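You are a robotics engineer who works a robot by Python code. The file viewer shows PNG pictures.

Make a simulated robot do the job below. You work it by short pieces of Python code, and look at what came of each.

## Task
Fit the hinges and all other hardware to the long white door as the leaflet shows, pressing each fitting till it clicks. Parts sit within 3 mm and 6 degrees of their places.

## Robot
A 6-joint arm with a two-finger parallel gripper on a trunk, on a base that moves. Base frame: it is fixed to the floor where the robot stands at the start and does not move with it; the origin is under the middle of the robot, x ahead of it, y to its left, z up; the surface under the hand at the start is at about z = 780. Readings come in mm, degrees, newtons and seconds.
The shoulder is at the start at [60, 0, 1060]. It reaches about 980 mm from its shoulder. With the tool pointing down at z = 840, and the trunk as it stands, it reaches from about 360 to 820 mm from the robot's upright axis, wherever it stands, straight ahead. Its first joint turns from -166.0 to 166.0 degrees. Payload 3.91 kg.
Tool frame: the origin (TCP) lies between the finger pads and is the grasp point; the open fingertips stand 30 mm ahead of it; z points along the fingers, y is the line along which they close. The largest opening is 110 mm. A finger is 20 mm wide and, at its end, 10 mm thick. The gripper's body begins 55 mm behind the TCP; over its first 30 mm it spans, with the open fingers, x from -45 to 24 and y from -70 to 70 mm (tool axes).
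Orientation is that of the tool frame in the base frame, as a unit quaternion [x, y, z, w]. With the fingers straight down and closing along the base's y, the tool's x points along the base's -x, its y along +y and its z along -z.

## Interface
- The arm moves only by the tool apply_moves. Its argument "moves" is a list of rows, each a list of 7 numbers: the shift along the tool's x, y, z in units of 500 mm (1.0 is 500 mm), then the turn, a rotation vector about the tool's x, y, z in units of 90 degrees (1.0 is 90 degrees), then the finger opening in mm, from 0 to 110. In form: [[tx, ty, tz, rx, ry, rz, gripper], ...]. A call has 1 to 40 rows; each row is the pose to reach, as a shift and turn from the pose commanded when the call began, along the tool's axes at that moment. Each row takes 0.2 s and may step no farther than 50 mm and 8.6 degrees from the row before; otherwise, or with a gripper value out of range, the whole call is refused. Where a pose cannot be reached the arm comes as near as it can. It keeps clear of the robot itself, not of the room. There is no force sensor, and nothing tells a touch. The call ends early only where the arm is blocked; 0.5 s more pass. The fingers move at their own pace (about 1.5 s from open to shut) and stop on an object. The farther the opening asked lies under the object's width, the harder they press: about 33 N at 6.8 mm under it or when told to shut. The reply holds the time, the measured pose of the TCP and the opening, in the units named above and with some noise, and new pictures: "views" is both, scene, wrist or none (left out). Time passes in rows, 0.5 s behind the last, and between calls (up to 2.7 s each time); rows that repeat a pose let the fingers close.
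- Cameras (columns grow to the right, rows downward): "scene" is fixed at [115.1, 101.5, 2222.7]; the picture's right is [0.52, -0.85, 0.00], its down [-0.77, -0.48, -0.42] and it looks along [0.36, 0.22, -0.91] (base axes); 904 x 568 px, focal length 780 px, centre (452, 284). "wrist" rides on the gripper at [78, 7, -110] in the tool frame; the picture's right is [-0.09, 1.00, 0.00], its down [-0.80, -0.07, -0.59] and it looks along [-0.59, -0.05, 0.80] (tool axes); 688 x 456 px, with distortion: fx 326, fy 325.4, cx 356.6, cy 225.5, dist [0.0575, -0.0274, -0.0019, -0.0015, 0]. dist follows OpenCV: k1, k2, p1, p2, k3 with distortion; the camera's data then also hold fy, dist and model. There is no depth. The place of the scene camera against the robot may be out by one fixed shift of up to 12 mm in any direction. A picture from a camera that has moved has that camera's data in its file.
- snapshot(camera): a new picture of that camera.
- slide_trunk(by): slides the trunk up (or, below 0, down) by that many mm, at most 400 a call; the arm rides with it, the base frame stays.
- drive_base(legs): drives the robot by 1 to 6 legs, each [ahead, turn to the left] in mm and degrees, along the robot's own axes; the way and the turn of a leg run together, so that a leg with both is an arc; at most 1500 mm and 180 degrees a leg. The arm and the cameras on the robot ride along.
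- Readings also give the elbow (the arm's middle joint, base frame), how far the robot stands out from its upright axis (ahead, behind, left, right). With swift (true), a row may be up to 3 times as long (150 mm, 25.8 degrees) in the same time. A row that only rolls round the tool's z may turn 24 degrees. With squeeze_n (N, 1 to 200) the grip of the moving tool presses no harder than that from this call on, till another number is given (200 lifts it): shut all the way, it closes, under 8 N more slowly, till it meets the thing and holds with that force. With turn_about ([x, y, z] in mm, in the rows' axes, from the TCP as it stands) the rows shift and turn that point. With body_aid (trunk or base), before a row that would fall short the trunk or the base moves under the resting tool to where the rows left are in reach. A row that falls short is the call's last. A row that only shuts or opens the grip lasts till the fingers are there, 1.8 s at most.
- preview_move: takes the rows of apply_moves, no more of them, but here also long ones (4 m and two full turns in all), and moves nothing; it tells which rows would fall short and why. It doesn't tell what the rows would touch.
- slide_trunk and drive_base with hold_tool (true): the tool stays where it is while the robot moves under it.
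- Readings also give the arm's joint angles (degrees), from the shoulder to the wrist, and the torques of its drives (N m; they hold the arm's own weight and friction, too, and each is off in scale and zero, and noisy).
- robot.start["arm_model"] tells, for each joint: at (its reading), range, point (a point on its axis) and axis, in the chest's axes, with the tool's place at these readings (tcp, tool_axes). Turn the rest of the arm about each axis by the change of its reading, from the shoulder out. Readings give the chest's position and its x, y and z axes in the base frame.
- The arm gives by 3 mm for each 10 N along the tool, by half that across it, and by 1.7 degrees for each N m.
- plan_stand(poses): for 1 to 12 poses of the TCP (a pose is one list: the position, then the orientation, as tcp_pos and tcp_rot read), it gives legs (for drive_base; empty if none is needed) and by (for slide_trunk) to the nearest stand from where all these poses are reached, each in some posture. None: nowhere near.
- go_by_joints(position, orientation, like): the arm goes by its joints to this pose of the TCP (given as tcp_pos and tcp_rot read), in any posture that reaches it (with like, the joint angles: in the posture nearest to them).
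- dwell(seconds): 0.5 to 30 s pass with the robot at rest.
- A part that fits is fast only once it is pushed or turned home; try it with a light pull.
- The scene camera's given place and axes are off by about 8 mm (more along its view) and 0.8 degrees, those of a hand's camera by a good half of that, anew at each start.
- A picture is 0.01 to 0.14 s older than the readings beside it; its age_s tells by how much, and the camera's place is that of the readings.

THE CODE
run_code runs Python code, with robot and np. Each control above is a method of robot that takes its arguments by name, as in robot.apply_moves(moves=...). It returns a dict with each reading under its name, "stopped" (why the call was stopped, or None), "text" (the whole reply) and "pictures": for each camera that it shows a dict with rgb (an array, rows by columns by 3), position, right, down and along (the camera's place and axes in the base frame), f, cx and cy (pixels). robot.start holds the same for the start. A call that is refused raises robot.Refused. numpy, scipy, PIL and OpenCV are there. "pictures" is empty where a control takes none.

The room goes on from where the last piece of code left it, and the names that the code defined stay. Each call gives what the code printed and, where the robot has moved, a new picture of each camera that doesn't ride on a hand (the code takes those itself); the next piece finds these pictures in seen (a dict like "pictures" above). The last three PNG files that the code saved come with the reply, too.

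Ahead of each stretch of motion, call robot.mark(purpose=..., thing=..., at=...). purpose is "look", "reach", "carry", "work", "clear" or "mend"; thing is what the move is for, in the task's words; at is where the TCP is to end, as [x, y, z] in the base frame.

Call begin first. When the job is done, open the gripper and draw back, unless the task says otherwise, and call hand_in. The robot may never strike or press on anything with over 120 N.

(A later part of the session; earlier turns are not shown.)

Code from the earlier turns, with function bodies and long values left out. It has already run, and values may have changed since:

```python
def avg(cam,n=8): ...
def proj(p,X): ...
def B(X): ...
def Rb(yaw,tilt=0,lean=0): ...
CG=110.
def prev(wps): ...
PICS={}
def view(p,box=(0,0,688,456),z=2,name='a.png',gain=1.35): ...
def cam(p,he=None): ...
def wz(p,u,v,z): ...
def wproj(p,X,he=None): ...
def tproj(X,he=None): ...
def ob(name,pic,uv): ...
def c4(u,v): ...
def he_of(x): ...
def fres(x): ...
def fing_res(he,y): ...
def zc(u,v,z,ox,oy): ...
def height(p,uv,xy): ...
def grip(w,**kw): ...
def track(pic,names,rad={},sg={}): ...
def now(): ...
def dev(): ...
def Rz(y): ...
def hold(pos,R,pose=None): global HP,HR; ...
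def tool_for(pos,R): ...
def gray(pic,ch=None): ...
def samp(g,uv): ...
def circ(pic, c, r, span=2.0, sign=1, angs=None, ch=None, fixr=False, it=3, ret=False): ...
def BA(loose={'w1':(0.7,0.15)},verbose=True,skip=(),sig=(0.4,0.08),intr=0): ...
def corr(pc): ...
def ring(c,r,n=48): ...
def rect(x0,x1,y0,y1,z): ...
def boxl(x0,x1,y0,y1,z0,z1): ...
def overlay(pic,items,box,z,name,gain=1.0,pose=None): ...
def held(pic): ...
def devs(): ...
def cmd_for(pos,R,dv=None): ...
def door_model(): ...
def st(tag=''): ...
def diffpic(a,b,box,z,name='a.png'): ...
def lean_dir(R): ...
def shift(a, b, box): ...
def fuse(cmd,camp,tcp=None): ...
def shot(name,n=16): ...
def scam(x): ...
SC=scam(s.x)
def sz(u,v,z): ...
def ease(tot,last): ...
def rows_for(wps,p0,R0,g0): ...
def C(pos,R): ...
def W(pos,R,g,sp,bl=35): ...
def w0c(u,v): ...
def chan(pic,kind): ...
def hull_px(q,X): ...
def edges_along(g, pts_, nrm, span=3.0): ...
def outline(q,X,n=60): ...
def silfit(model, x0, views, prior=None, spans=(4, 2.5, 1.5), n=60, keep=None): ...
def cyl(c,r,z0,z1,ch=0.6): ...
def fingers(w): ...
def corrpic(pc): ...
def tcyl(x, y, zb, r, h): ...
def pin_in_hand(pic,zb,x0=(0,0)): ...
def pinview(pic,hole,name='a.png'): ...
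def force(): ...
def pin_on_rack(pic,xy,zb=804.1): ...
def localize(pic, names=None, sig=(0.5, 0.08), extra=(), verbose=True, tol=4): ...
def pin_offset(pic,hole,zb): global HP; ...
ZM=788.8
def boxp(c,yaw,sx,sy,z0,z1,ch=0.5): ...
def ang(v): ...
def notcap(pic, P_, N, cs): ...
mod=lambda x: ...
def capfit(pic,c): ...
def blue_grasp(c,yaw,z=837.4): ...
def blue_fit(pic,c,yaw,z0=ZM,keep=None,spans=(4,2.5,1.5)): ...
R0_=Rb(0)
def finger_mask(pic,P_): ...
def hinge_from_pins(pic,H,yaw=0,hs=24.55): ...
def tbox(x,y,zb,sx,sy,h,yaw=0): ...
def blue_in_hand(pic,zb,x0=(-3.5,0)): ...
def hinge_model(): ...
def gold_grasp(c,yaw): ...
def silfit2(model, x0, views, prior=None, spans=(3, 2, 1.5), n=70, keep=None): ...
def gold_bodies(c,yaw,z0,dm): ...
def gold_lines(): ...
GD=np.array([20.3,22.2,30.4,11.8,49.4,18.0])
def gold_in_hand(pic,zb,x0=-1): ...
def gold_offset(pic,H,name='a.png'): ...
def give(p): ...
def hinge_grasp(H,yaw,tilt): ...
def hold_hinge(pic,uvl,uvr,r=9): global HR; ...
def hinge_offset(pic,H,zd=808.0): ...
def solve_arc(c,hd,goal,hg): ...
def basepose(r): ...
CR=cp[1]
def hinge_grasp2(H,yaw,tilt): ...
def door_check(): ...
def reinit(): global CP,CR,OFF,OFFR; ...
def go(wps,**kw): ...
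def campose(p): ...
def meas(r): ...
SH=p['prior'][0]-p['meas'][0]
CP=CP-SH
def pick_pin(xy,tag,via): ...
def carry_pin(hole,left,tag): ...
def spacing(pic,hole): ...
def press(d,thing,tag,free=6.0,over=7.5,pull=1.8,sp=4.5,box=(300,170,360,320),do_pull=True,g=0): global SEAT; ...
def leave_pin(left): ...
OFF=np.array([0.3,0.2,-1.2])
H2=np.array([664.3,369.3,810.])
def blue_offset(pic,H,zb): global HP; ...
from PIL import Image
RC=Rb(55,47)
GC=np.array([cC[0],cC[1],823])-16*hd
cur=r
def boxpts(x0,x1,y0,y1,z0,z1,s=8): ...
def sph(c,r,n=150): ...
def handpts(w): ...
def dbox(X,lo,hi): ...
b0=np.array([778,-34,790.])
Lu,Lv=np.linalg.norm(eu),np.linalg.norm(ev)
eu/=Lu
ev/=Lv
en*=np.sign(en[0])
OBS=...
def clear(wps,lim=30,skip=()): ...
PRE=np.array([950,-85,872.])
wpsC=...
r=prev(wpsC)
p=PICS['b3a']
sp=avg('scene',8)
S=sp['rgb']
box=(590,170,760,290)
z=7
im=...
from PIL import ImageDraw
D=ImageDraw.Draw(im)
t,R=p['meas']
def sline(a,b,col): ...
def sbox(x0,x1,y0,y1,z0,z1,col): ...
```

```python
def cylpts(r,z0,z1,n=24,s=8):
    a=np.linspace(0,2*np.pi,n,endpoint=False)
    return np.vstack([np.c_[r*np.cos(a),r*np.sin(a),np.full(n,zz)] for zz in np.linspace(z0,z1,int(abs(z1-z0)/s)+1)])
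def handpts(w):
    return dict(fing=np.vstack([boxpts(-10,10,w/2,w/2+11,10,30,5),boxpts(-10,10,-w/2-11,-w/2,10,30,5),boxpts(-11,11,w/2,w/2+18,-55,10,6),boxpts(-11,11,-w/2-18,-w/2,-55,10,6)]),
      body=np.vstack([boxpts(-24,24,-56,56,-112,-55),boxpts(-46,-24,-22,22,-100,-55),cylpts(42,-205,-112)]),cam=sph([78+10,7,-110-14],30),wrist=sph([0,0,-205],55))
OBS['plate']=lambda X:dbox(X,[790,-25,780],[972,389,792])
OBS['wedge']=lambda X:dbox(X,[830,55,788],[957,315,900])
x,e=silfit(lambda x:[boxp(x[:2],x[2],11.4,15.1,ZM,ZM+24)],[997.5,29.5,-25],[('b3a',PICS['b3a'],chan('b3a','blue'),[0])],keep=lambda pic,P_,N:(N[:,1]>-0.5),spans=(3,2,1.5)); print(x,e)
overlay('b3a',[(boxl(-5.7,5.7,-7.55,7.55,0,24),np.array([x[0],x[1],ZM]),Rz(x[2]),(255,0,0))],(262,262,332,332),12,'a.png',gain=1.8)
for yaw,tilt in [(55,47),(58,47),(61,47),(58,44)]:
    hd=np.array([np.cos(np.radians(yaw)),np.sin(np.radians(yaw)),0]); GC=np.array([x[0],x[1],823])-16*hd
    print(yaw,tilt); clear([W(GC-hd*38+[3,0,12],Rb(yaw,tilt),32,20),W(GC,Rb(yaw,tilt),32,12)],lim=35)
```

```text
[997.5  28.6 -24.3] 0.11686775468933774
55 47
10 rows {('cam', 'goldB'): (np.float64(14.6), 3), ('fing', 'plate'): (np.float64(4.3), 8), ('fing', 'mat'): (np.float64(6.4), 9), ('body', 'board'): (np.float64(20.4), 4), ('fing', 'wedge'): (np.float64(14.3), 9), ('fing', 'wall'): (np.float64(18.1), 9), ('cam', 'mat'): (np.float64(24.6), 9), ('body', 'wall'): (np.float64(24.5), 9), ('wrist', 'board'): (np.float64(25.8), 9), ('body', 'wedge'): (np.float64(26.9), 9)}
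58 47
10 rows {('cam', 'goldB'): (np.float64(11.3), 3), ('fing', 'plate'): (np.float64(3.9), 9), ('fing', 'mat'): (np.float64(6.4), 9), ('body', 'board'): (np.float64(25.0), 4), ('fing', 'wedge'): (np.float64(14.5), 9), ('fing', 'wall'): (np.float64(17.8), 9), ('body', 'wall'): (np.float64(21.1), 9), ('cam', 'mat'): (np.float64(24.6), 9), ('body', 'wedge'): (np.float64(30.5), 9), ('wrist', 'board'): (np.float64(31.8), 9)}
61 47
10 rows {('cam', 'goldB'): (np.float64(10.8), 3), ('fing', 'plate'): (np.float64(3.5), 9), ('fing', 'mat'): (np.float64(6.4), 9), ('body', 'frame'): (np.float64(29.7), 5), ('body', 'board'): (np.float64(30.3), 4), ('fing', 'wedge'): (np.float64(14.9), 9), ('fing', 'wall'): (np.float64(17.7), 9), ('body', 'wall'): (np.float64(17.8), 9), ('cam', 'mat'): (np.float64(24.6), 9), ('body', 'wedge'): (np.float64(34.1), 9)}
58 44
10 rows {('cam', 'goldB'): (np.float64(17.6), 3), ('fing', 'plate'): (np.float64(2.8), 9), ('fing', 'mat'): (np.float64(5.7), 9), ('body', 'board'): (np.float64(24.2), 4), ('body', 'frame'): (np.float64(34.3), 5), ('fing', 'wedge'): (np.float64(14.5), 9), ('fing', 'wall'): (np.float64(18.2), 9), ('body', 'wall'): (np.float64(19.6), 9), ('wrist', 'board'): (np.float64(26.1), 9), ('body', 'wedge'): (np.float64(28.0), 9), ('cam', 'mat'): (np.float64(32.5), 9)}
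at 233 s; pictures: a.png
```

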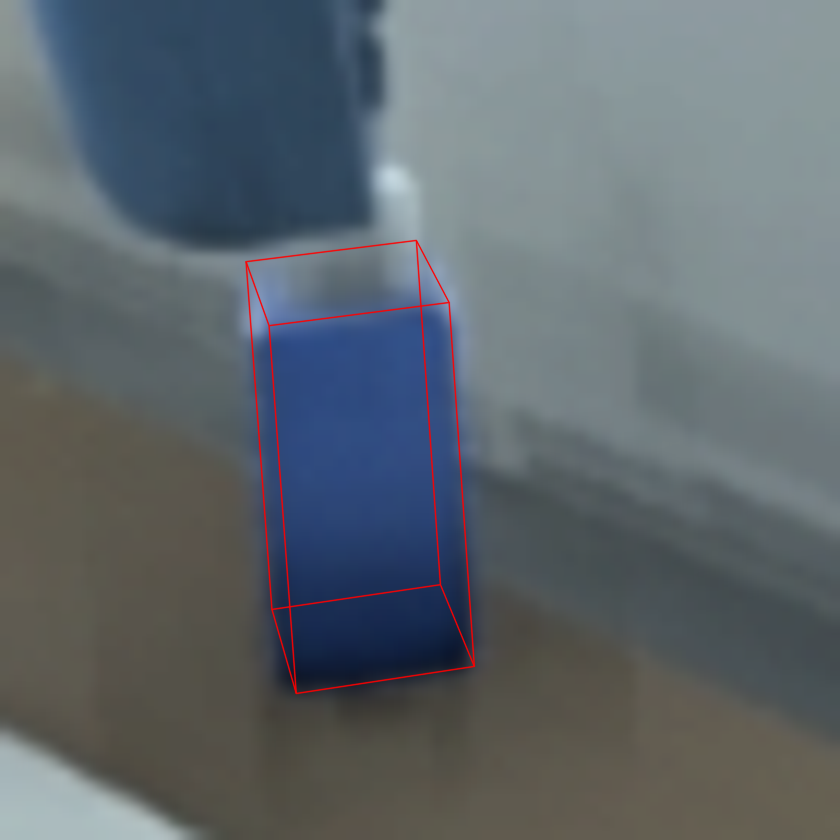

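```python
OFF=np.array([1.4,0.2,0.4])
yawC=59; RC=Rb(yawC,47); hd=np.array([np.cos(np.radians(yawC)),np.sin(np.radians(yawC)),0]); cC=np.array([997.5,28.6]); GC=np.array([cC[0],cC[1],823.5])-16*hd
w_=[W(GC-hd*55+[3,0,30],RC,30,22,20),W(GC-hd*24+[0,0,11],RC,30,16)]
clear(w_); go(w_); p=shot('b3b',16); view(p)
x,e=silfit(lambda x:[boxp(x[:2],x[2],11.4,15.1,ZM,ZM+24)],[997.5,28.6,-25],[('b3b',PICS['b3b'],chan('b3b','blue'),[0])],keep=lambda pic,P_,N:(N[:,1]>-0.5)&finger_mask(pic,P_),spans=(3,2,1.5)); print(x,e,p['meas'][0],p['camp'][0],p['tcp'])
overlay('b3b',[(boxl(-5.7,5.7,-7.55,7.55,0,24),np.array([x[0],x[1],ZM]),Rz(x[2]),(255,0,0))],(270,220,390,340),8,'b.png',gain=1.8)
```

```text
8 rows {('cam', 'goldB'): (np.float64(18.6), 3), ('body', 'board'): (np.float64(22.5), 4), ('fing', 'plate'): (np.float64(14.7), 7), ('fing', 'mat'): (np.float64(17.9), 7), ('fing', 'wedge'): (np.float64(25.8), 7)}
cmd [975.5  -5.9 834.1] dev [1.53, 0.69, 1.3] rot [-0.43, 0.2, -0.04] w 29.7 j [7.2, 69.2, 0.0, 54.0, 58.8, 49.4, -100.6] t 235.1
[997.   28.4 -26.8] 0.10993026382569909 [976.7  -5.5 834.7] [975.8  -5.  834.6] [977.   -5.2 835.4]
at 235 s; pictures: scene, a.png, b.png
```

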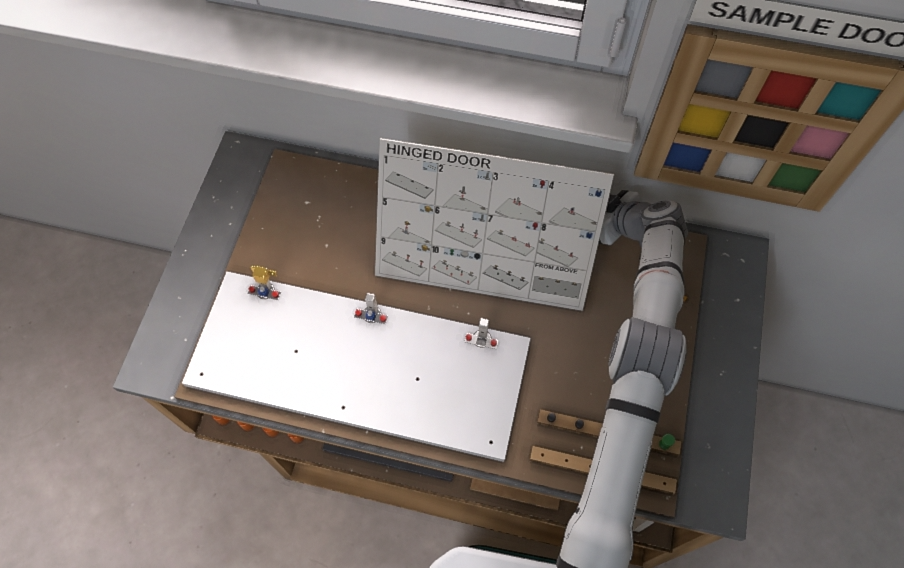

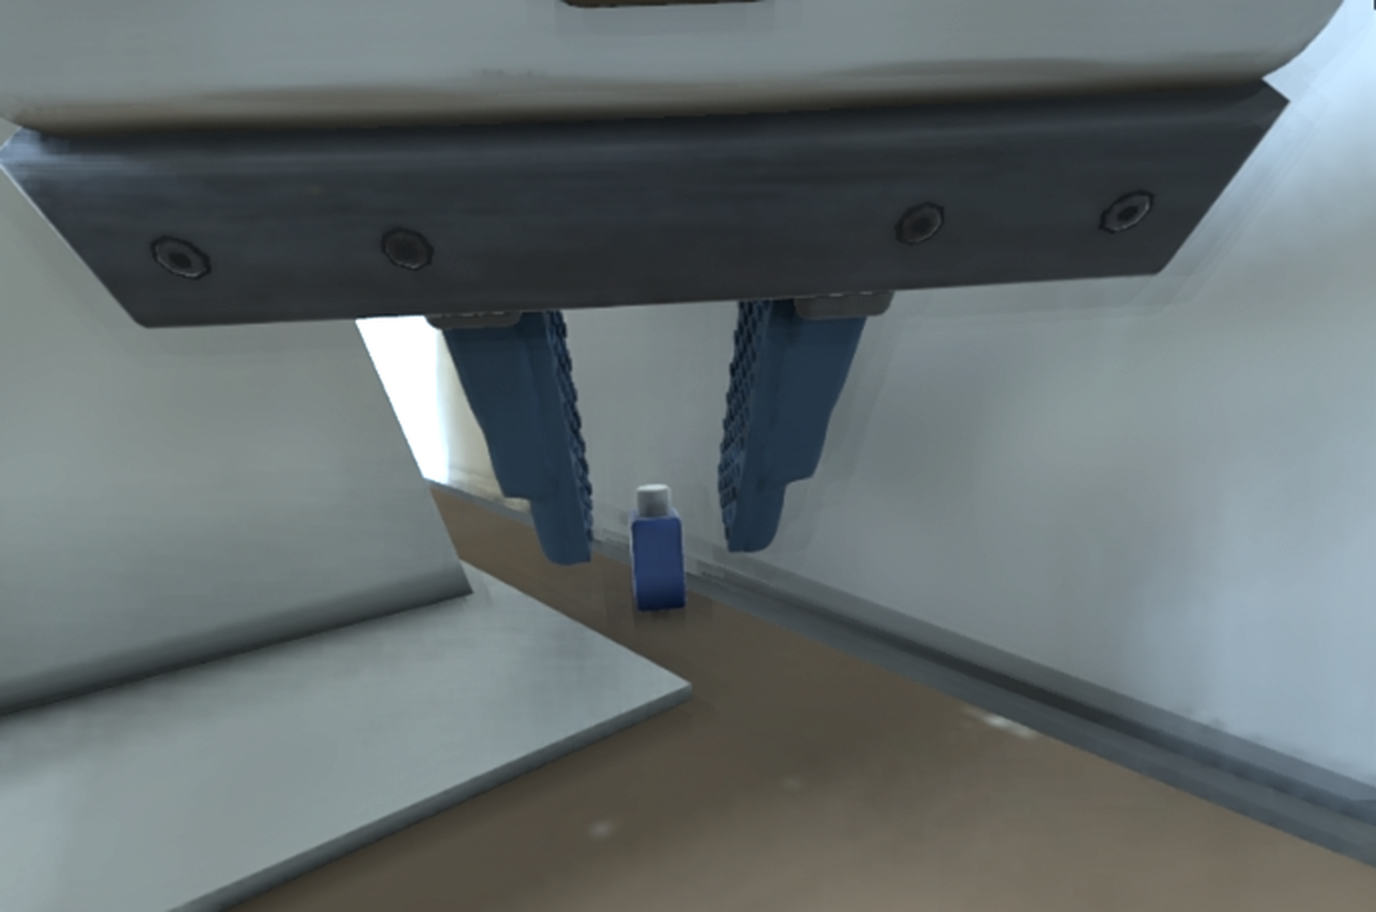

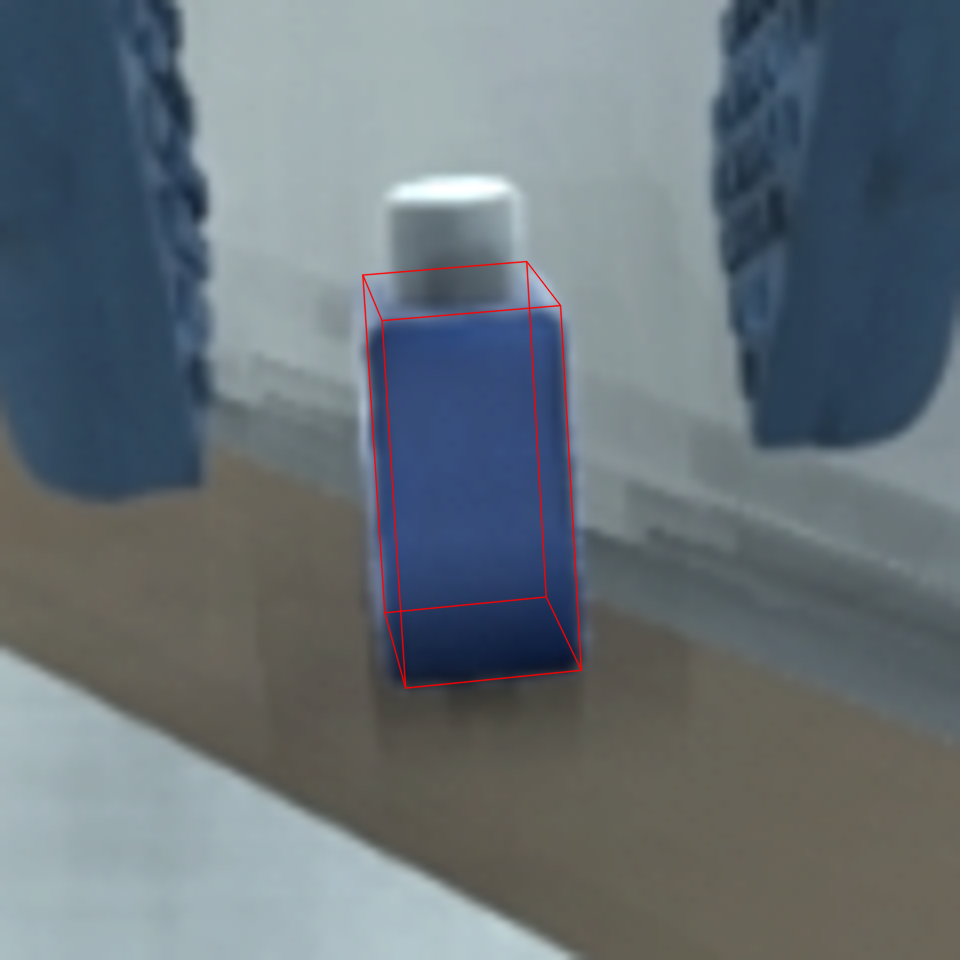

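```python
cC=np.array([997.0,28.4]); GC=np.array([cC[0],cC[1],823.3])-16*hd
robot.mark(purpose='reach',thing='blue damper',at=list(B(GC)))
go([W(GC,RC,28,12)]); grip(0)
p=shot('b3c',12); view(p); print(p['meas'][0],p['camp'][0],p['tcp'])
```

```text
cmd [987.4  14.5 822.9] dev [2.33, 1.84, -0.2] rot [-0.07, -0.25, 0.56] w 27.8 j [5.5, 72.5, 0.0, 48.9, 58.1, 49.3, -98.5] t 236.5
cmd [987.4  14.5 822.9] dev [1.16, 0.54, 0.2] rot [-0.13, -0.38, 0.49] w 11.9 j [5.5, 72.4, 0.0, 49.1, 58.2, 49.3, -98.6] t 237.2
[988.8  15.1 823.5] [989.3  16.7 824.3] [988.5  15.  823.1]
at 237 s; pictures: scene, a.png
```

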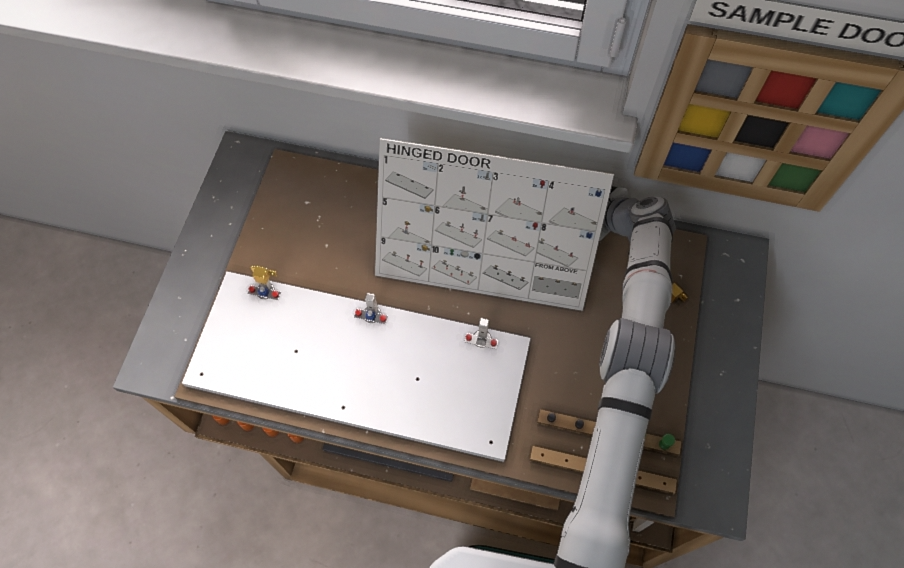

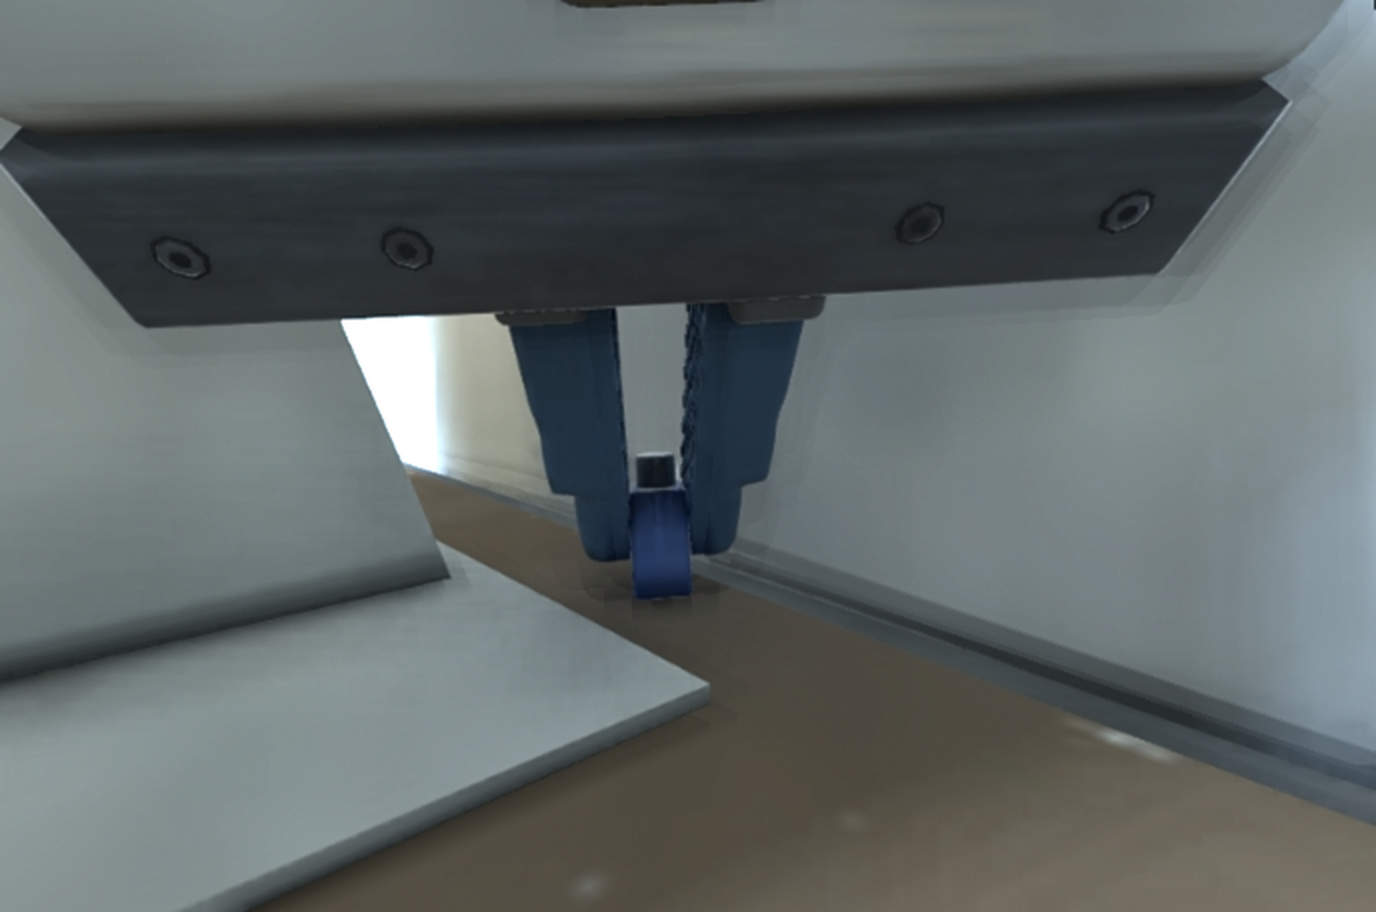

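```python
cS=np.array([735.,-80.]); yawS=55; RS=Rb(yawS,47); hs_=np.array([np.cos(np.radians(yawS)),np.sin(np.radians(yawS)),0]); GS=np.array([cS[0],cS[1],822.8])-16*hs_
robot.mark(purpose='carry',thing='blue damper',at=list(B(GS)))
w_=[W(GC+[0,0,16]-hd*4,RC,0,14,12),W(GC-hd*55+[3,0,34],RC,0,24,25),W([945,-95,875],RC,0,34,35),W([860,-125,880],RC,0,40,50),W(GS+[8,-2,45],RS,0,40,25),W(GS+[0,0,10],RS,0,18,4),W(GS,RS,0,6)]
clear(w_); r=prev(w_)
if 'every row' in r['text']:
    tq=force(); go(w_); p=shot('b3s',12); view(p); print(give(p),force())
```

```text
17 rows {('fing', 'plate'): (np.float64(17.4), 0), ('fing', 'mat'): (np.float64(6.2), 16), ('body', 'wall'): (np.float64(21.4), 0), ('body', 'board'): (np.float64(19.4), 2), ('cam', 'goldB'): (np.float64(23.6), 3), ('cam', 'mat'): (np.float64(24.4), 16), ('cam', 'goldC'): (np.float64(26.2), 16), ('body', 'goldC'): (np.float64(28.2), 16)}
17 every row is in reach
cmd [724.4 -93.3 822.4] dev [2.38, 1.0, 1.4] rot [0.09, -0.17, 0.35] w 11.9 j [19.5, 45.1, 0.0, 114.0, 87.6, 44.1, -150.9] t 240.8
[0.5 1.  0.7] [-20.7  -4.5]
at 241 s; pictures: scene, a.png
```

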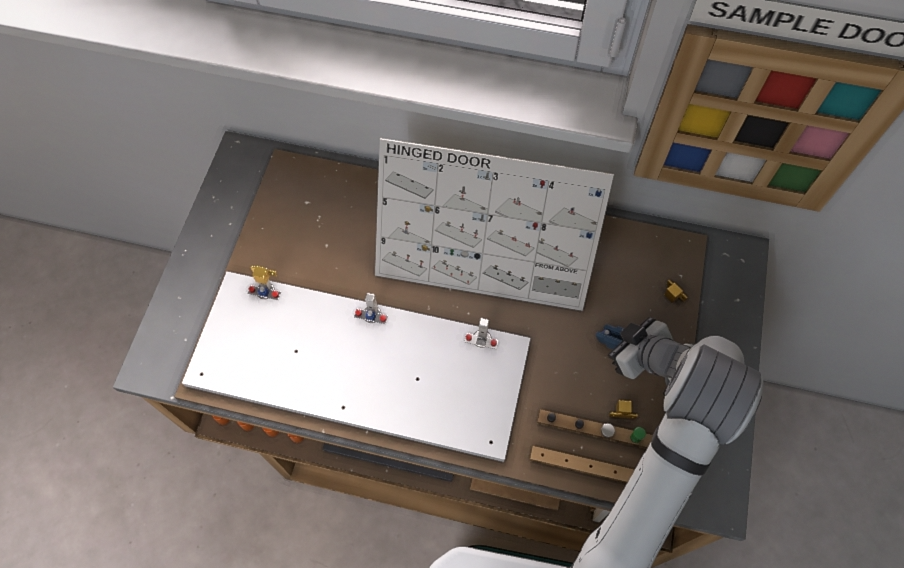

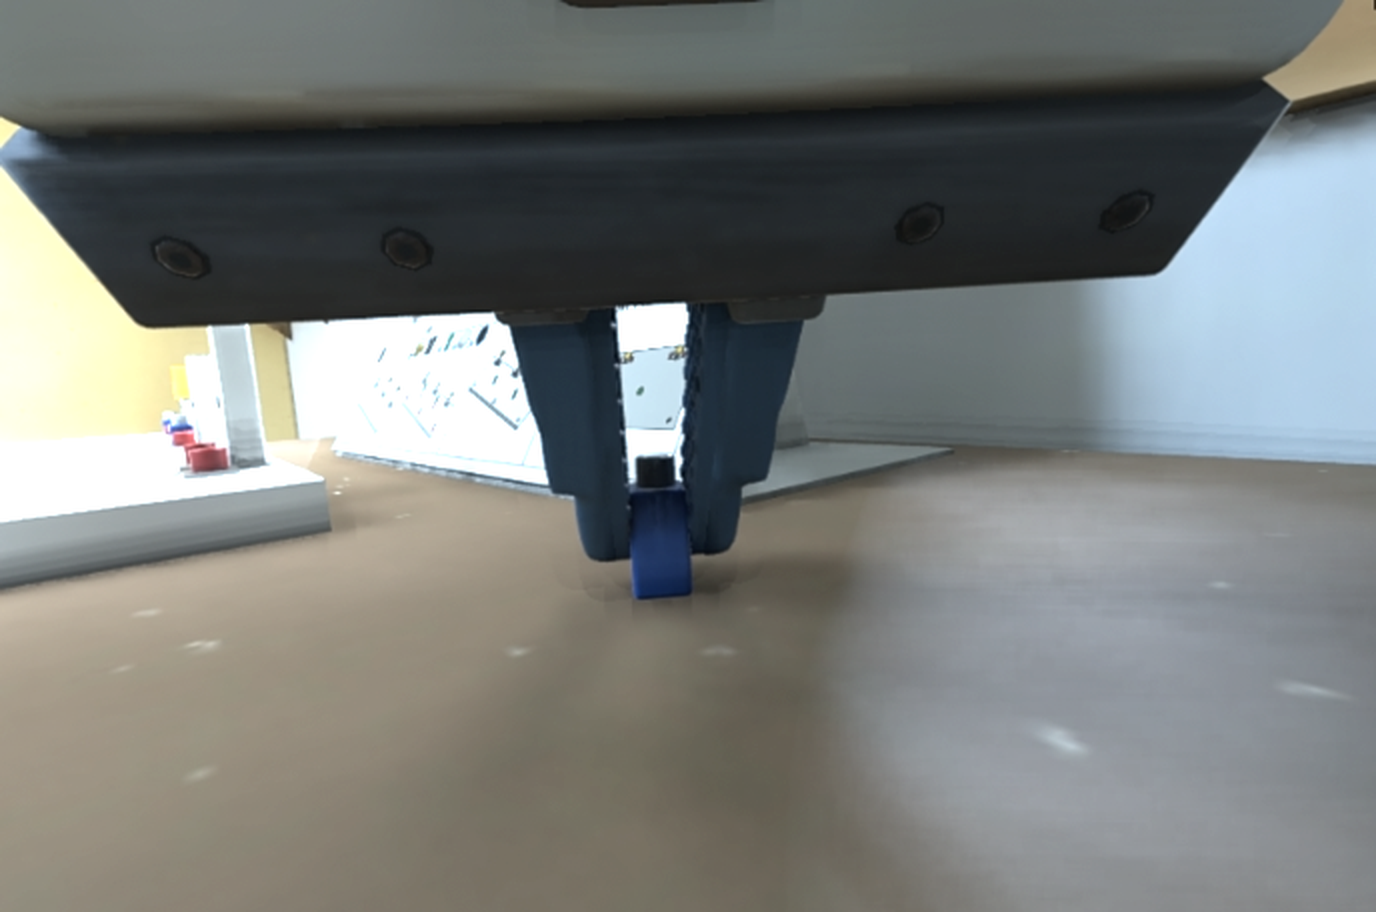

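```python
robot.mark(purpose='clear',thing='blue damper',at=list(B(GS+[0,0,50])))
grip(30,quiet=True); p=shot('b3r',8); view(p,(280,210,380,320),6,'b.png')
print(shift('b3s','b3r',(320,270,342,300)))
yawV=yawS-90; gp,Rg=blue_grasp(cS,yawV,838)
w_=[W(GS+[0,0,45]-hs_*5,RS,30,25,20),W(gp+[0,0,55],Rb(yawV+40,18),30,30,20),W(gp+[0,0,26],Rg,30,25)]
clear(w_); r=prev(w_)
```

```text
[ 0.8 -3. ]
17 rows {('fing', 'mat'): (np.float64(17.9), 0)}
17 every row is in reach
at 242 s; pictures: scene, b.png
```

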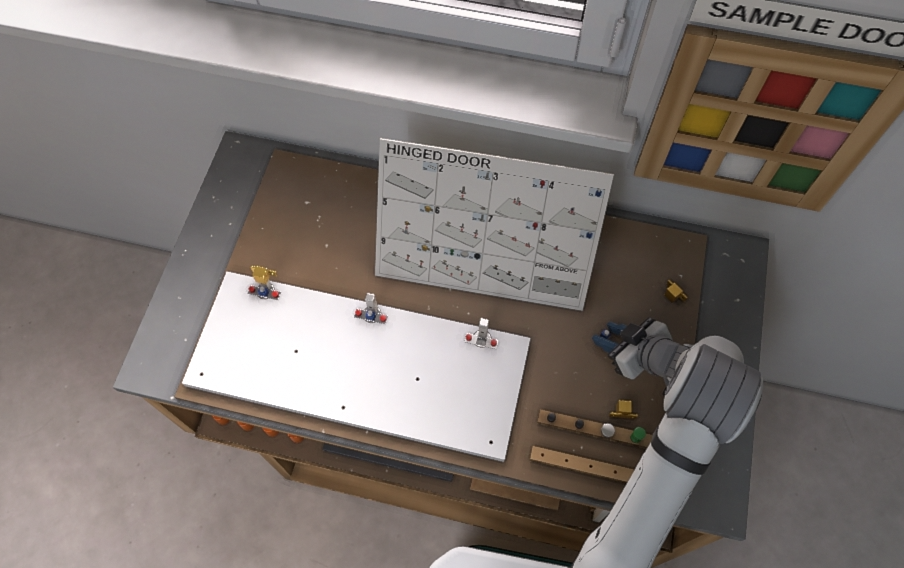

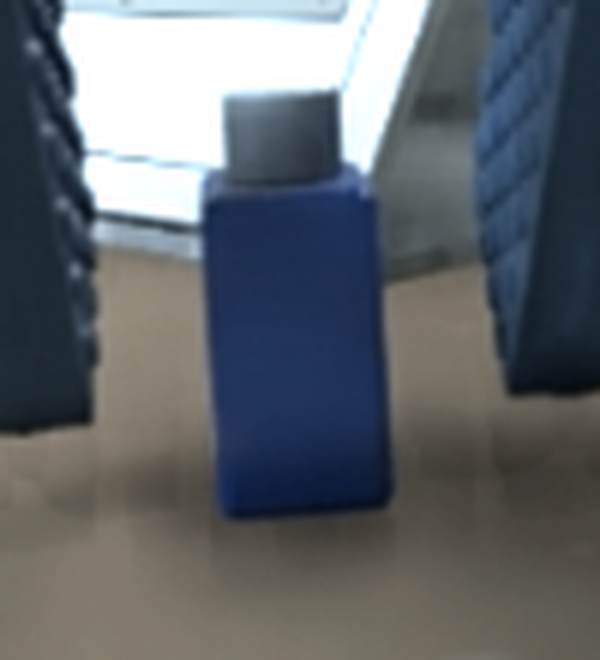

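```python
robot.mark(purpose='reach',thing='blue damper',at=list(B(gp)))
go(w_); p=shot('b3v',16); view(p)
print(p['meas'][0],p['camp'][0],p['tcp'])
x,e=blue_fit('b3v',cS,yawV); print(x,e); print(capfit('b3v',x[:2]))
overlay('b3v',[(boxl(-5.7,5.7,-7.55,7.55,0,24),np.array([x[0],x[1],ZM]),Rz(x[2]),(255,0,0))],(270,240,390,360),8,'b.png',gain=1.3)
```

```text
cmd [729.9 -77.6 863.6] dev [1.92, 0.29, 0.0] rot [0.26, -0.0, 0.0] w 29.8 j [2.7, 38.8, 0.0, 101.1, 0.3, 40.1, 34.9] t 245.3
[731.3 -77.3 863.7] [730.6 -76.7 862.7] [731.8 -77.3 863.6]
[734.4 -81.2 -35.5] 0.24605349396438214
(array([734.6, -81. , 819.6]), np.float64(4.448798838235597), 0.053590601258718173)
at 245 s; pictures: scene, a.png, b.png
```

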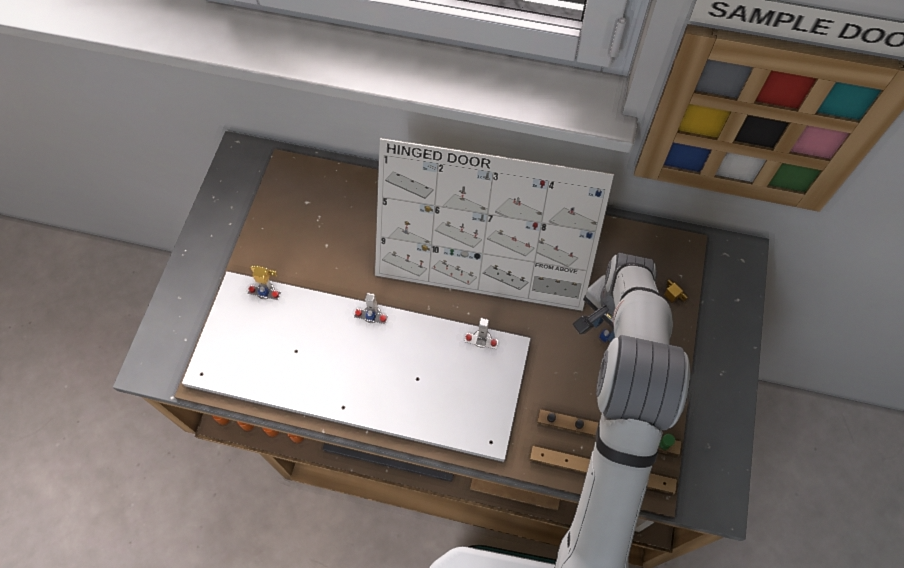

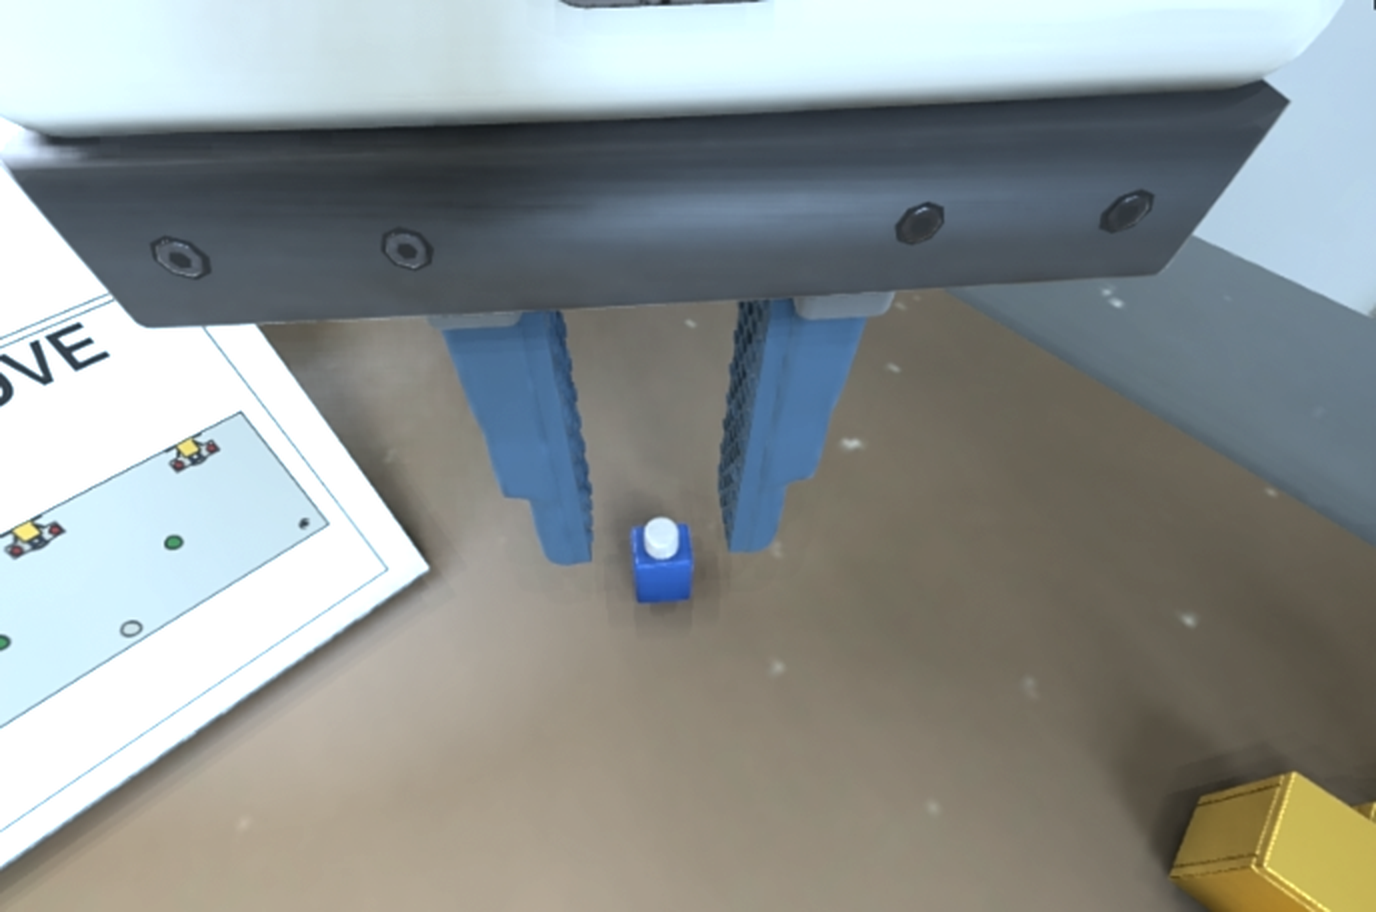

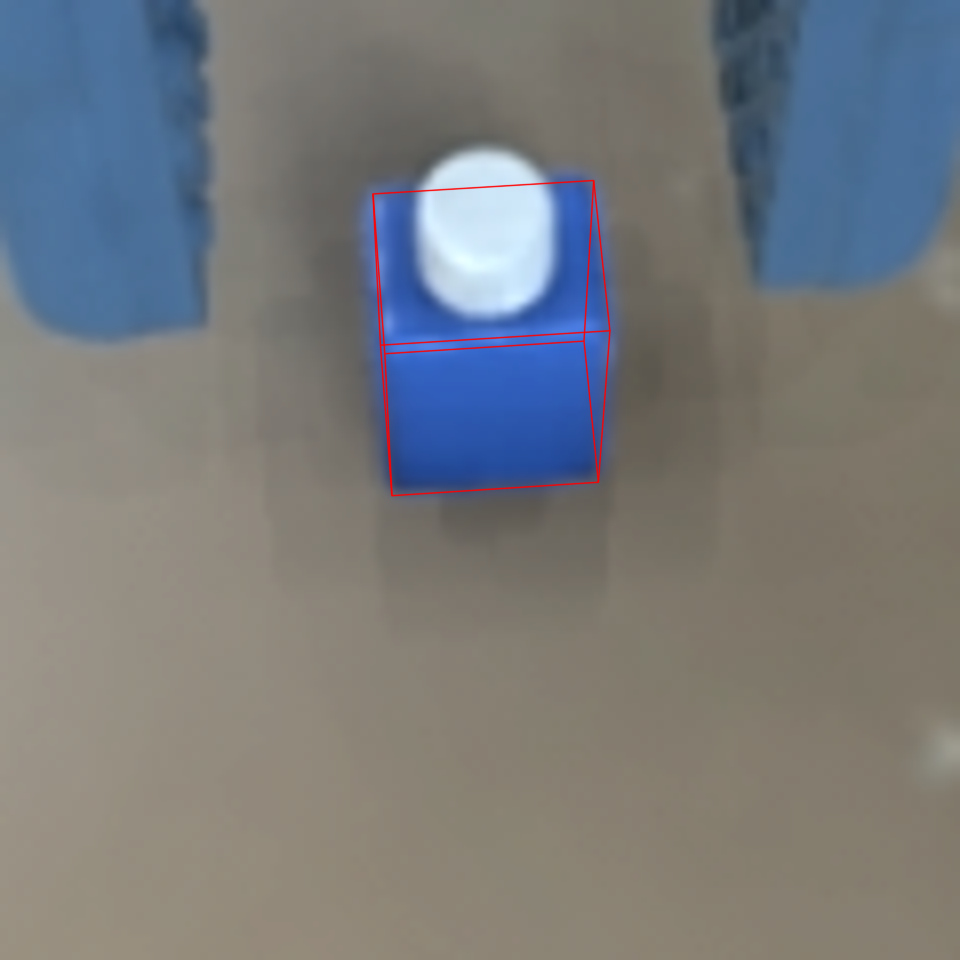

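```python
H3=np.array([664.3,149.6,810.])
gp,Rg=blue_grasp([734.5,-81.1],-35.3,838)
go([W(gp,Rg,26,14)]); grip(0)
p=shot('b3w',12); zb=p['meas'][0][2]-ZM; print('zb',zb,p['camp'][0],p['tcp'])
if 13.5<cur['gripper_width']<16.5:
    hov=np.array([H3[0]-8.5,H3[1],872.])
    robot.mark(purpose='carry',thing='blue damper',at=list(B(hov)))
    w_=[W(gp+[0,0,35],Rg,0,25,22),W([650,60,890],R0_,0,42,40),W(hov+[-5,-12,6],R0_,0,25,8),W(hov,R0_,0,12)]
    clear(w_); go(w_); p=shot('b3d',16); print(p['meas'][0],p['camp'][0],p['tcp'])
    d=blue_offset('b3d',H3,zb); print(d)
```

```text
cmd [729.4 -78.7 837.6] dev [1.4, 1.18, -0.5] rot [0.26, -0.0, 0.3] w 25.8 j [2.8, 41.4, 0.0, 101.2, 0.4, 37.3, 34.7] t 246.9
cmd [729.4 -78.7 837.6] dev [1.62, 1.21, -0.8] rot [0.26, -0.0, 0.3] w 14.9 j [2.8, 41.5, 0.0, 101.2, 0.4, 37.3, 34.7] t 247.6
zb 48.56079862019692 [731.  -77.7 836. ] [731.  -77.5 836.8]
13 rows {('fing', 'h3'): (np.float64(0.0), 8)}
cmd [654.4 149.4 871.6] dev [2.07, -0.05, 0.3] rot [-0.02, -0.11, 0.1] w 14.9 j [-23.1, 35.7, 0.0, 105.6, -0.1, 38.6, 26.0] t 251.2
[655.6 149.3 871.7] [654.3 148.4 870.8] [656.5 149.4 871.9]
hinge [665.53, 148.65, 0.2, 5.71, 809.85, 809.58] 0.13 in hand [-4.1  0.1 48.6] 0.07 blue [659.8 149.4 823.2]
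[  5.6  -0.7 -23.2]
at 251 s; pictures: scene, a.png
```

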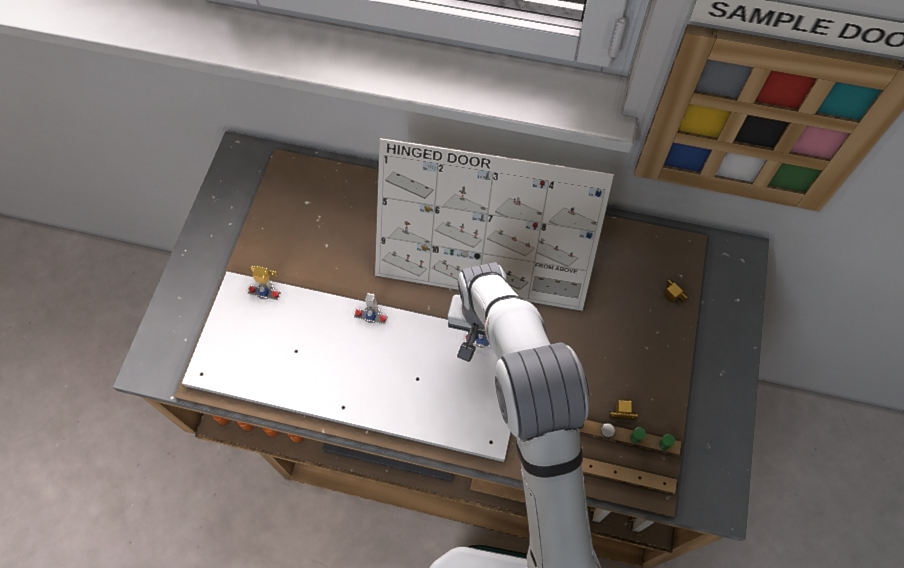

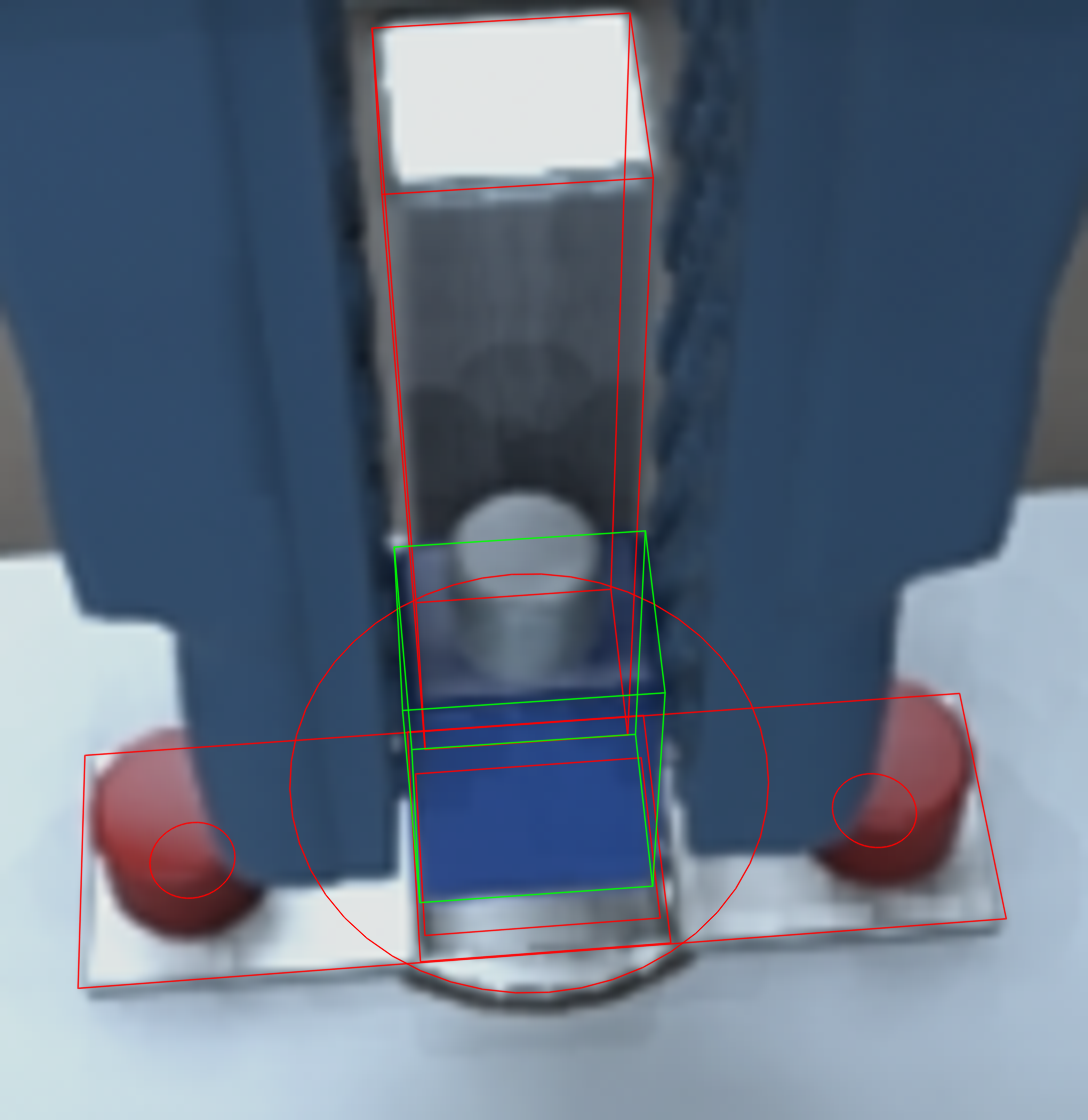

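```python
press(np.array([5.5,-0.8,-23.4]),'blue damper','b3',free=10,box=(290,200,370,310))
if 'b3_pull' in PICS:
    print(shift('b3_press','b3_pull',(255,270,290,300)),shift('b3_press','b3_pull',(365,265,400,295)))
```

```text
press: give [-1.   0.3  7.5] of 7.5 torque [8.3 3.7] w 14.9
pull: give [-0.1 -0.1 -1.7] of -1.8 torque [-3.8 -0.6] t 254.6
[0.1 0.1] [0.2 0.1]
at 255 s; pictures: scene, a.png
```

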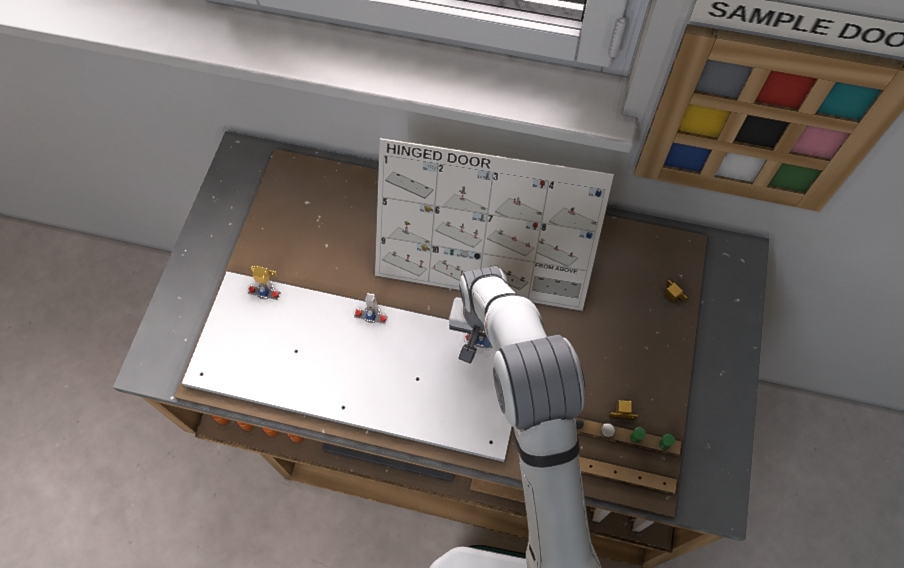

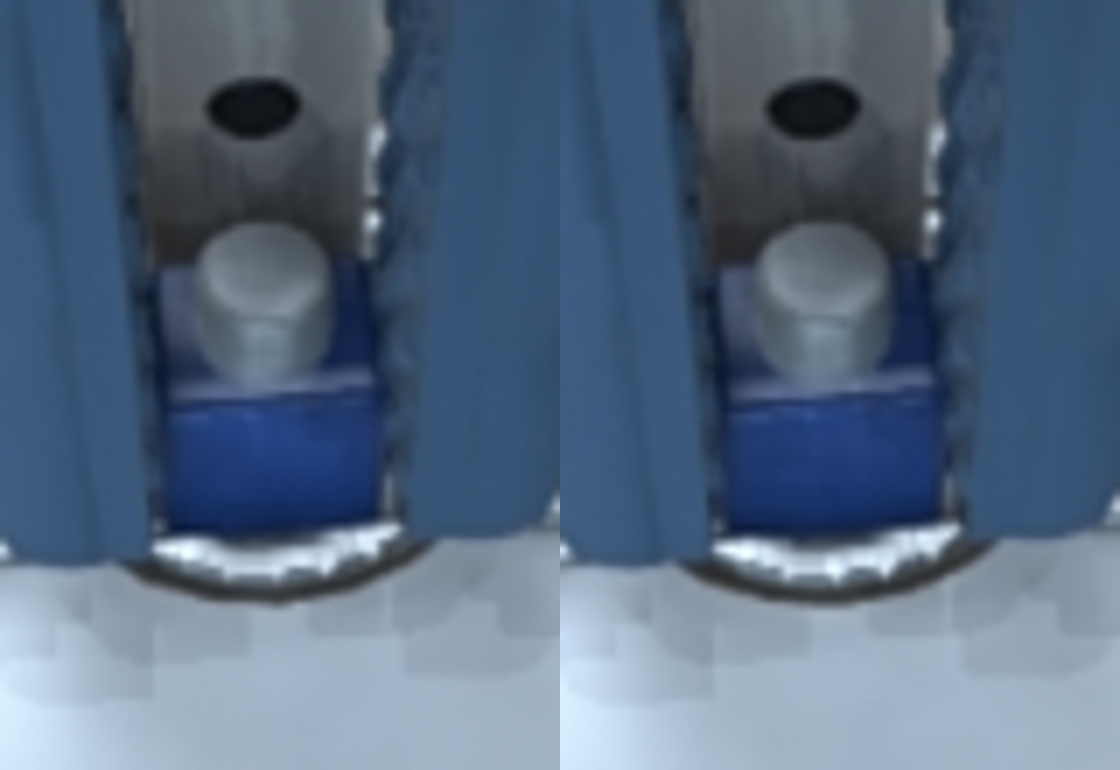

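```python
for nm,c in (('B',[858,-198,805]),('C',[600,-135,805])):
    for k,p in PICS.items():
        if k.endswith('_'): continue
        try:
            uv=wproj(p,np.array(c,float))[0]; cp=cam(p)
            if 0<uv[0]<688 and 165<uv[1]<456 and (np.array(c)-cp['position'])@cp['along']>0: print(nm,k,np.round(uv),np.round(cp['position']),round(np.linalg.norm(np.array(c)-cp['position'])))
        except Exception as e: pass
S=avg('scene',8)['rgb']
a_=Image.fromarray(np.clip(S[270:312,655:697]*1.4,0,255).astype(np.uint8)).resize((504,504),Image.LANCZOS); b_=Image.fromarray(np.clip(S[388:430,603:645]*1.4,0,255).astype(np.uint8)).resize((504,504),Image.LANCZOS)
im=Image.new('RGB',(1008,504)); im.paste(a_,(0,0)); im.paste(b_,(504,0)); im.save('a.png')
```

```text
B w1 [685. 167.] [ 541.  397. 1173.] 768
B hA1 [611. 245.] [ 767.  602. 1010.] 831
B b1_press [549. 181.] [582. 594. 949.] 851
B b1_pull [574. 175.] [583. 594. 955.] 852
B r0 [373. 207.] [ 550. -159. 1045.] 392
B p3a [201. 193.] [ 480. -158.  990.] 423
B p4b [216. 222.] [ 473. -218.  941.] 408
B p4c [188. 219.] [ 473. -217.  941.] 409
C w0 [197. 279.] [ 360. -214. 1172.] 446
C p3a [566. 393.] [ 480. -158.  990.] 221
C p3b [631. 328.] [ 474. -173.  941.] 189
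C p3c [632. 328.] [ 473. -173.  940.] 189
C p4b [574. 240.] [ 473. -218.  941.] 204
C p4c [575. 240.] [ 473. -217.  941.] 203
C p5b [532. 177.] [ 474. -262.  941.] 224
C p5c [532. 177.] [ 474. -262.  941.] 224
C b2c [282. 355.] [672. -60. 942.] 172
C b2_after [676. 285.] [ 577.  375. 1023.] 555
C b3v [637. 431.] [669. -28. 968.] 207
at 255 s; pictures: a.png
```

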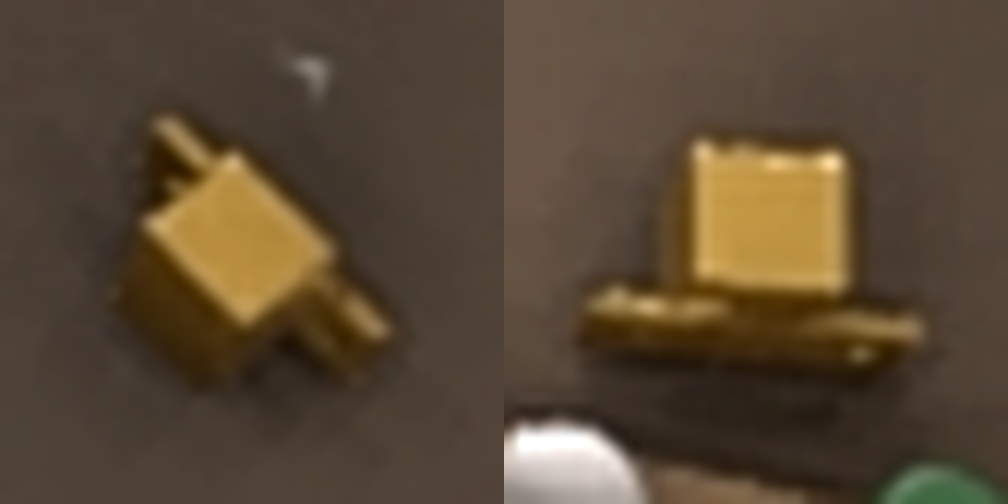

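```python
fB=lambda u,v,z:sz(655+u/12-.5,270+v/12-.5,z); fC=lambda u,v,z:sz(603+(u-504)/12-.5,388+v/12-.5,z)
for nm,f_,cs,pl in (('B',fB,[(235,155),(332,255),(248,322),(148,225)],[(163,122),(385,335)]),('C',fC,[(700,148),(845,153),(845,292),(700,280)],[(598,300),(920,325)])):
    c=np.mean([f_(u,v,ZM+30.4) for u,v in cs],0); e0,e1=[f_(u,v,ZM+18) for u,v in pl]; d_=e1-e0; n_=np.array([-d_[1],d_[0]]); n_*=np.sign(n_@((e0+e1)/2-c)[:2])
    print(nm,c,'yaw',np.degrees(np.arctan2(n_[1],n_[0])),np.linalg.norm(d_),(e0+e1)/2-c)
x,e=silfit2(lambda x:gold_bodies(x[:2],x[2],ZM,GD),[602,-135,187],[('b2c',PICS['b2c'],chan('b2c','gold'))],spans=(8,4,2.5,1.5)); print(x,e)
overlay('b2c',[(gold_lines(),np.array([x[0],x[1],ZM]),Rz(x[2]),(255,0,0))],(200,280,380,430),6,'a.png',gain=1.2)
view('p3a',name='b.png')
```

```text
B [ 850.8 -196.4  819.2] yaw -37.30432959667694 50.0722093819048 [  9.7  -7.4 -12.4]
C [ 595.7 -134.6  819.2] yaw -171.33899453193925 49.070903627111115 [-11.2  -1.9 -12.4]
[ 601.7 -135.2  188.5] 0.3997822904811983
at 255 s; pictures: a.png, b.png
```

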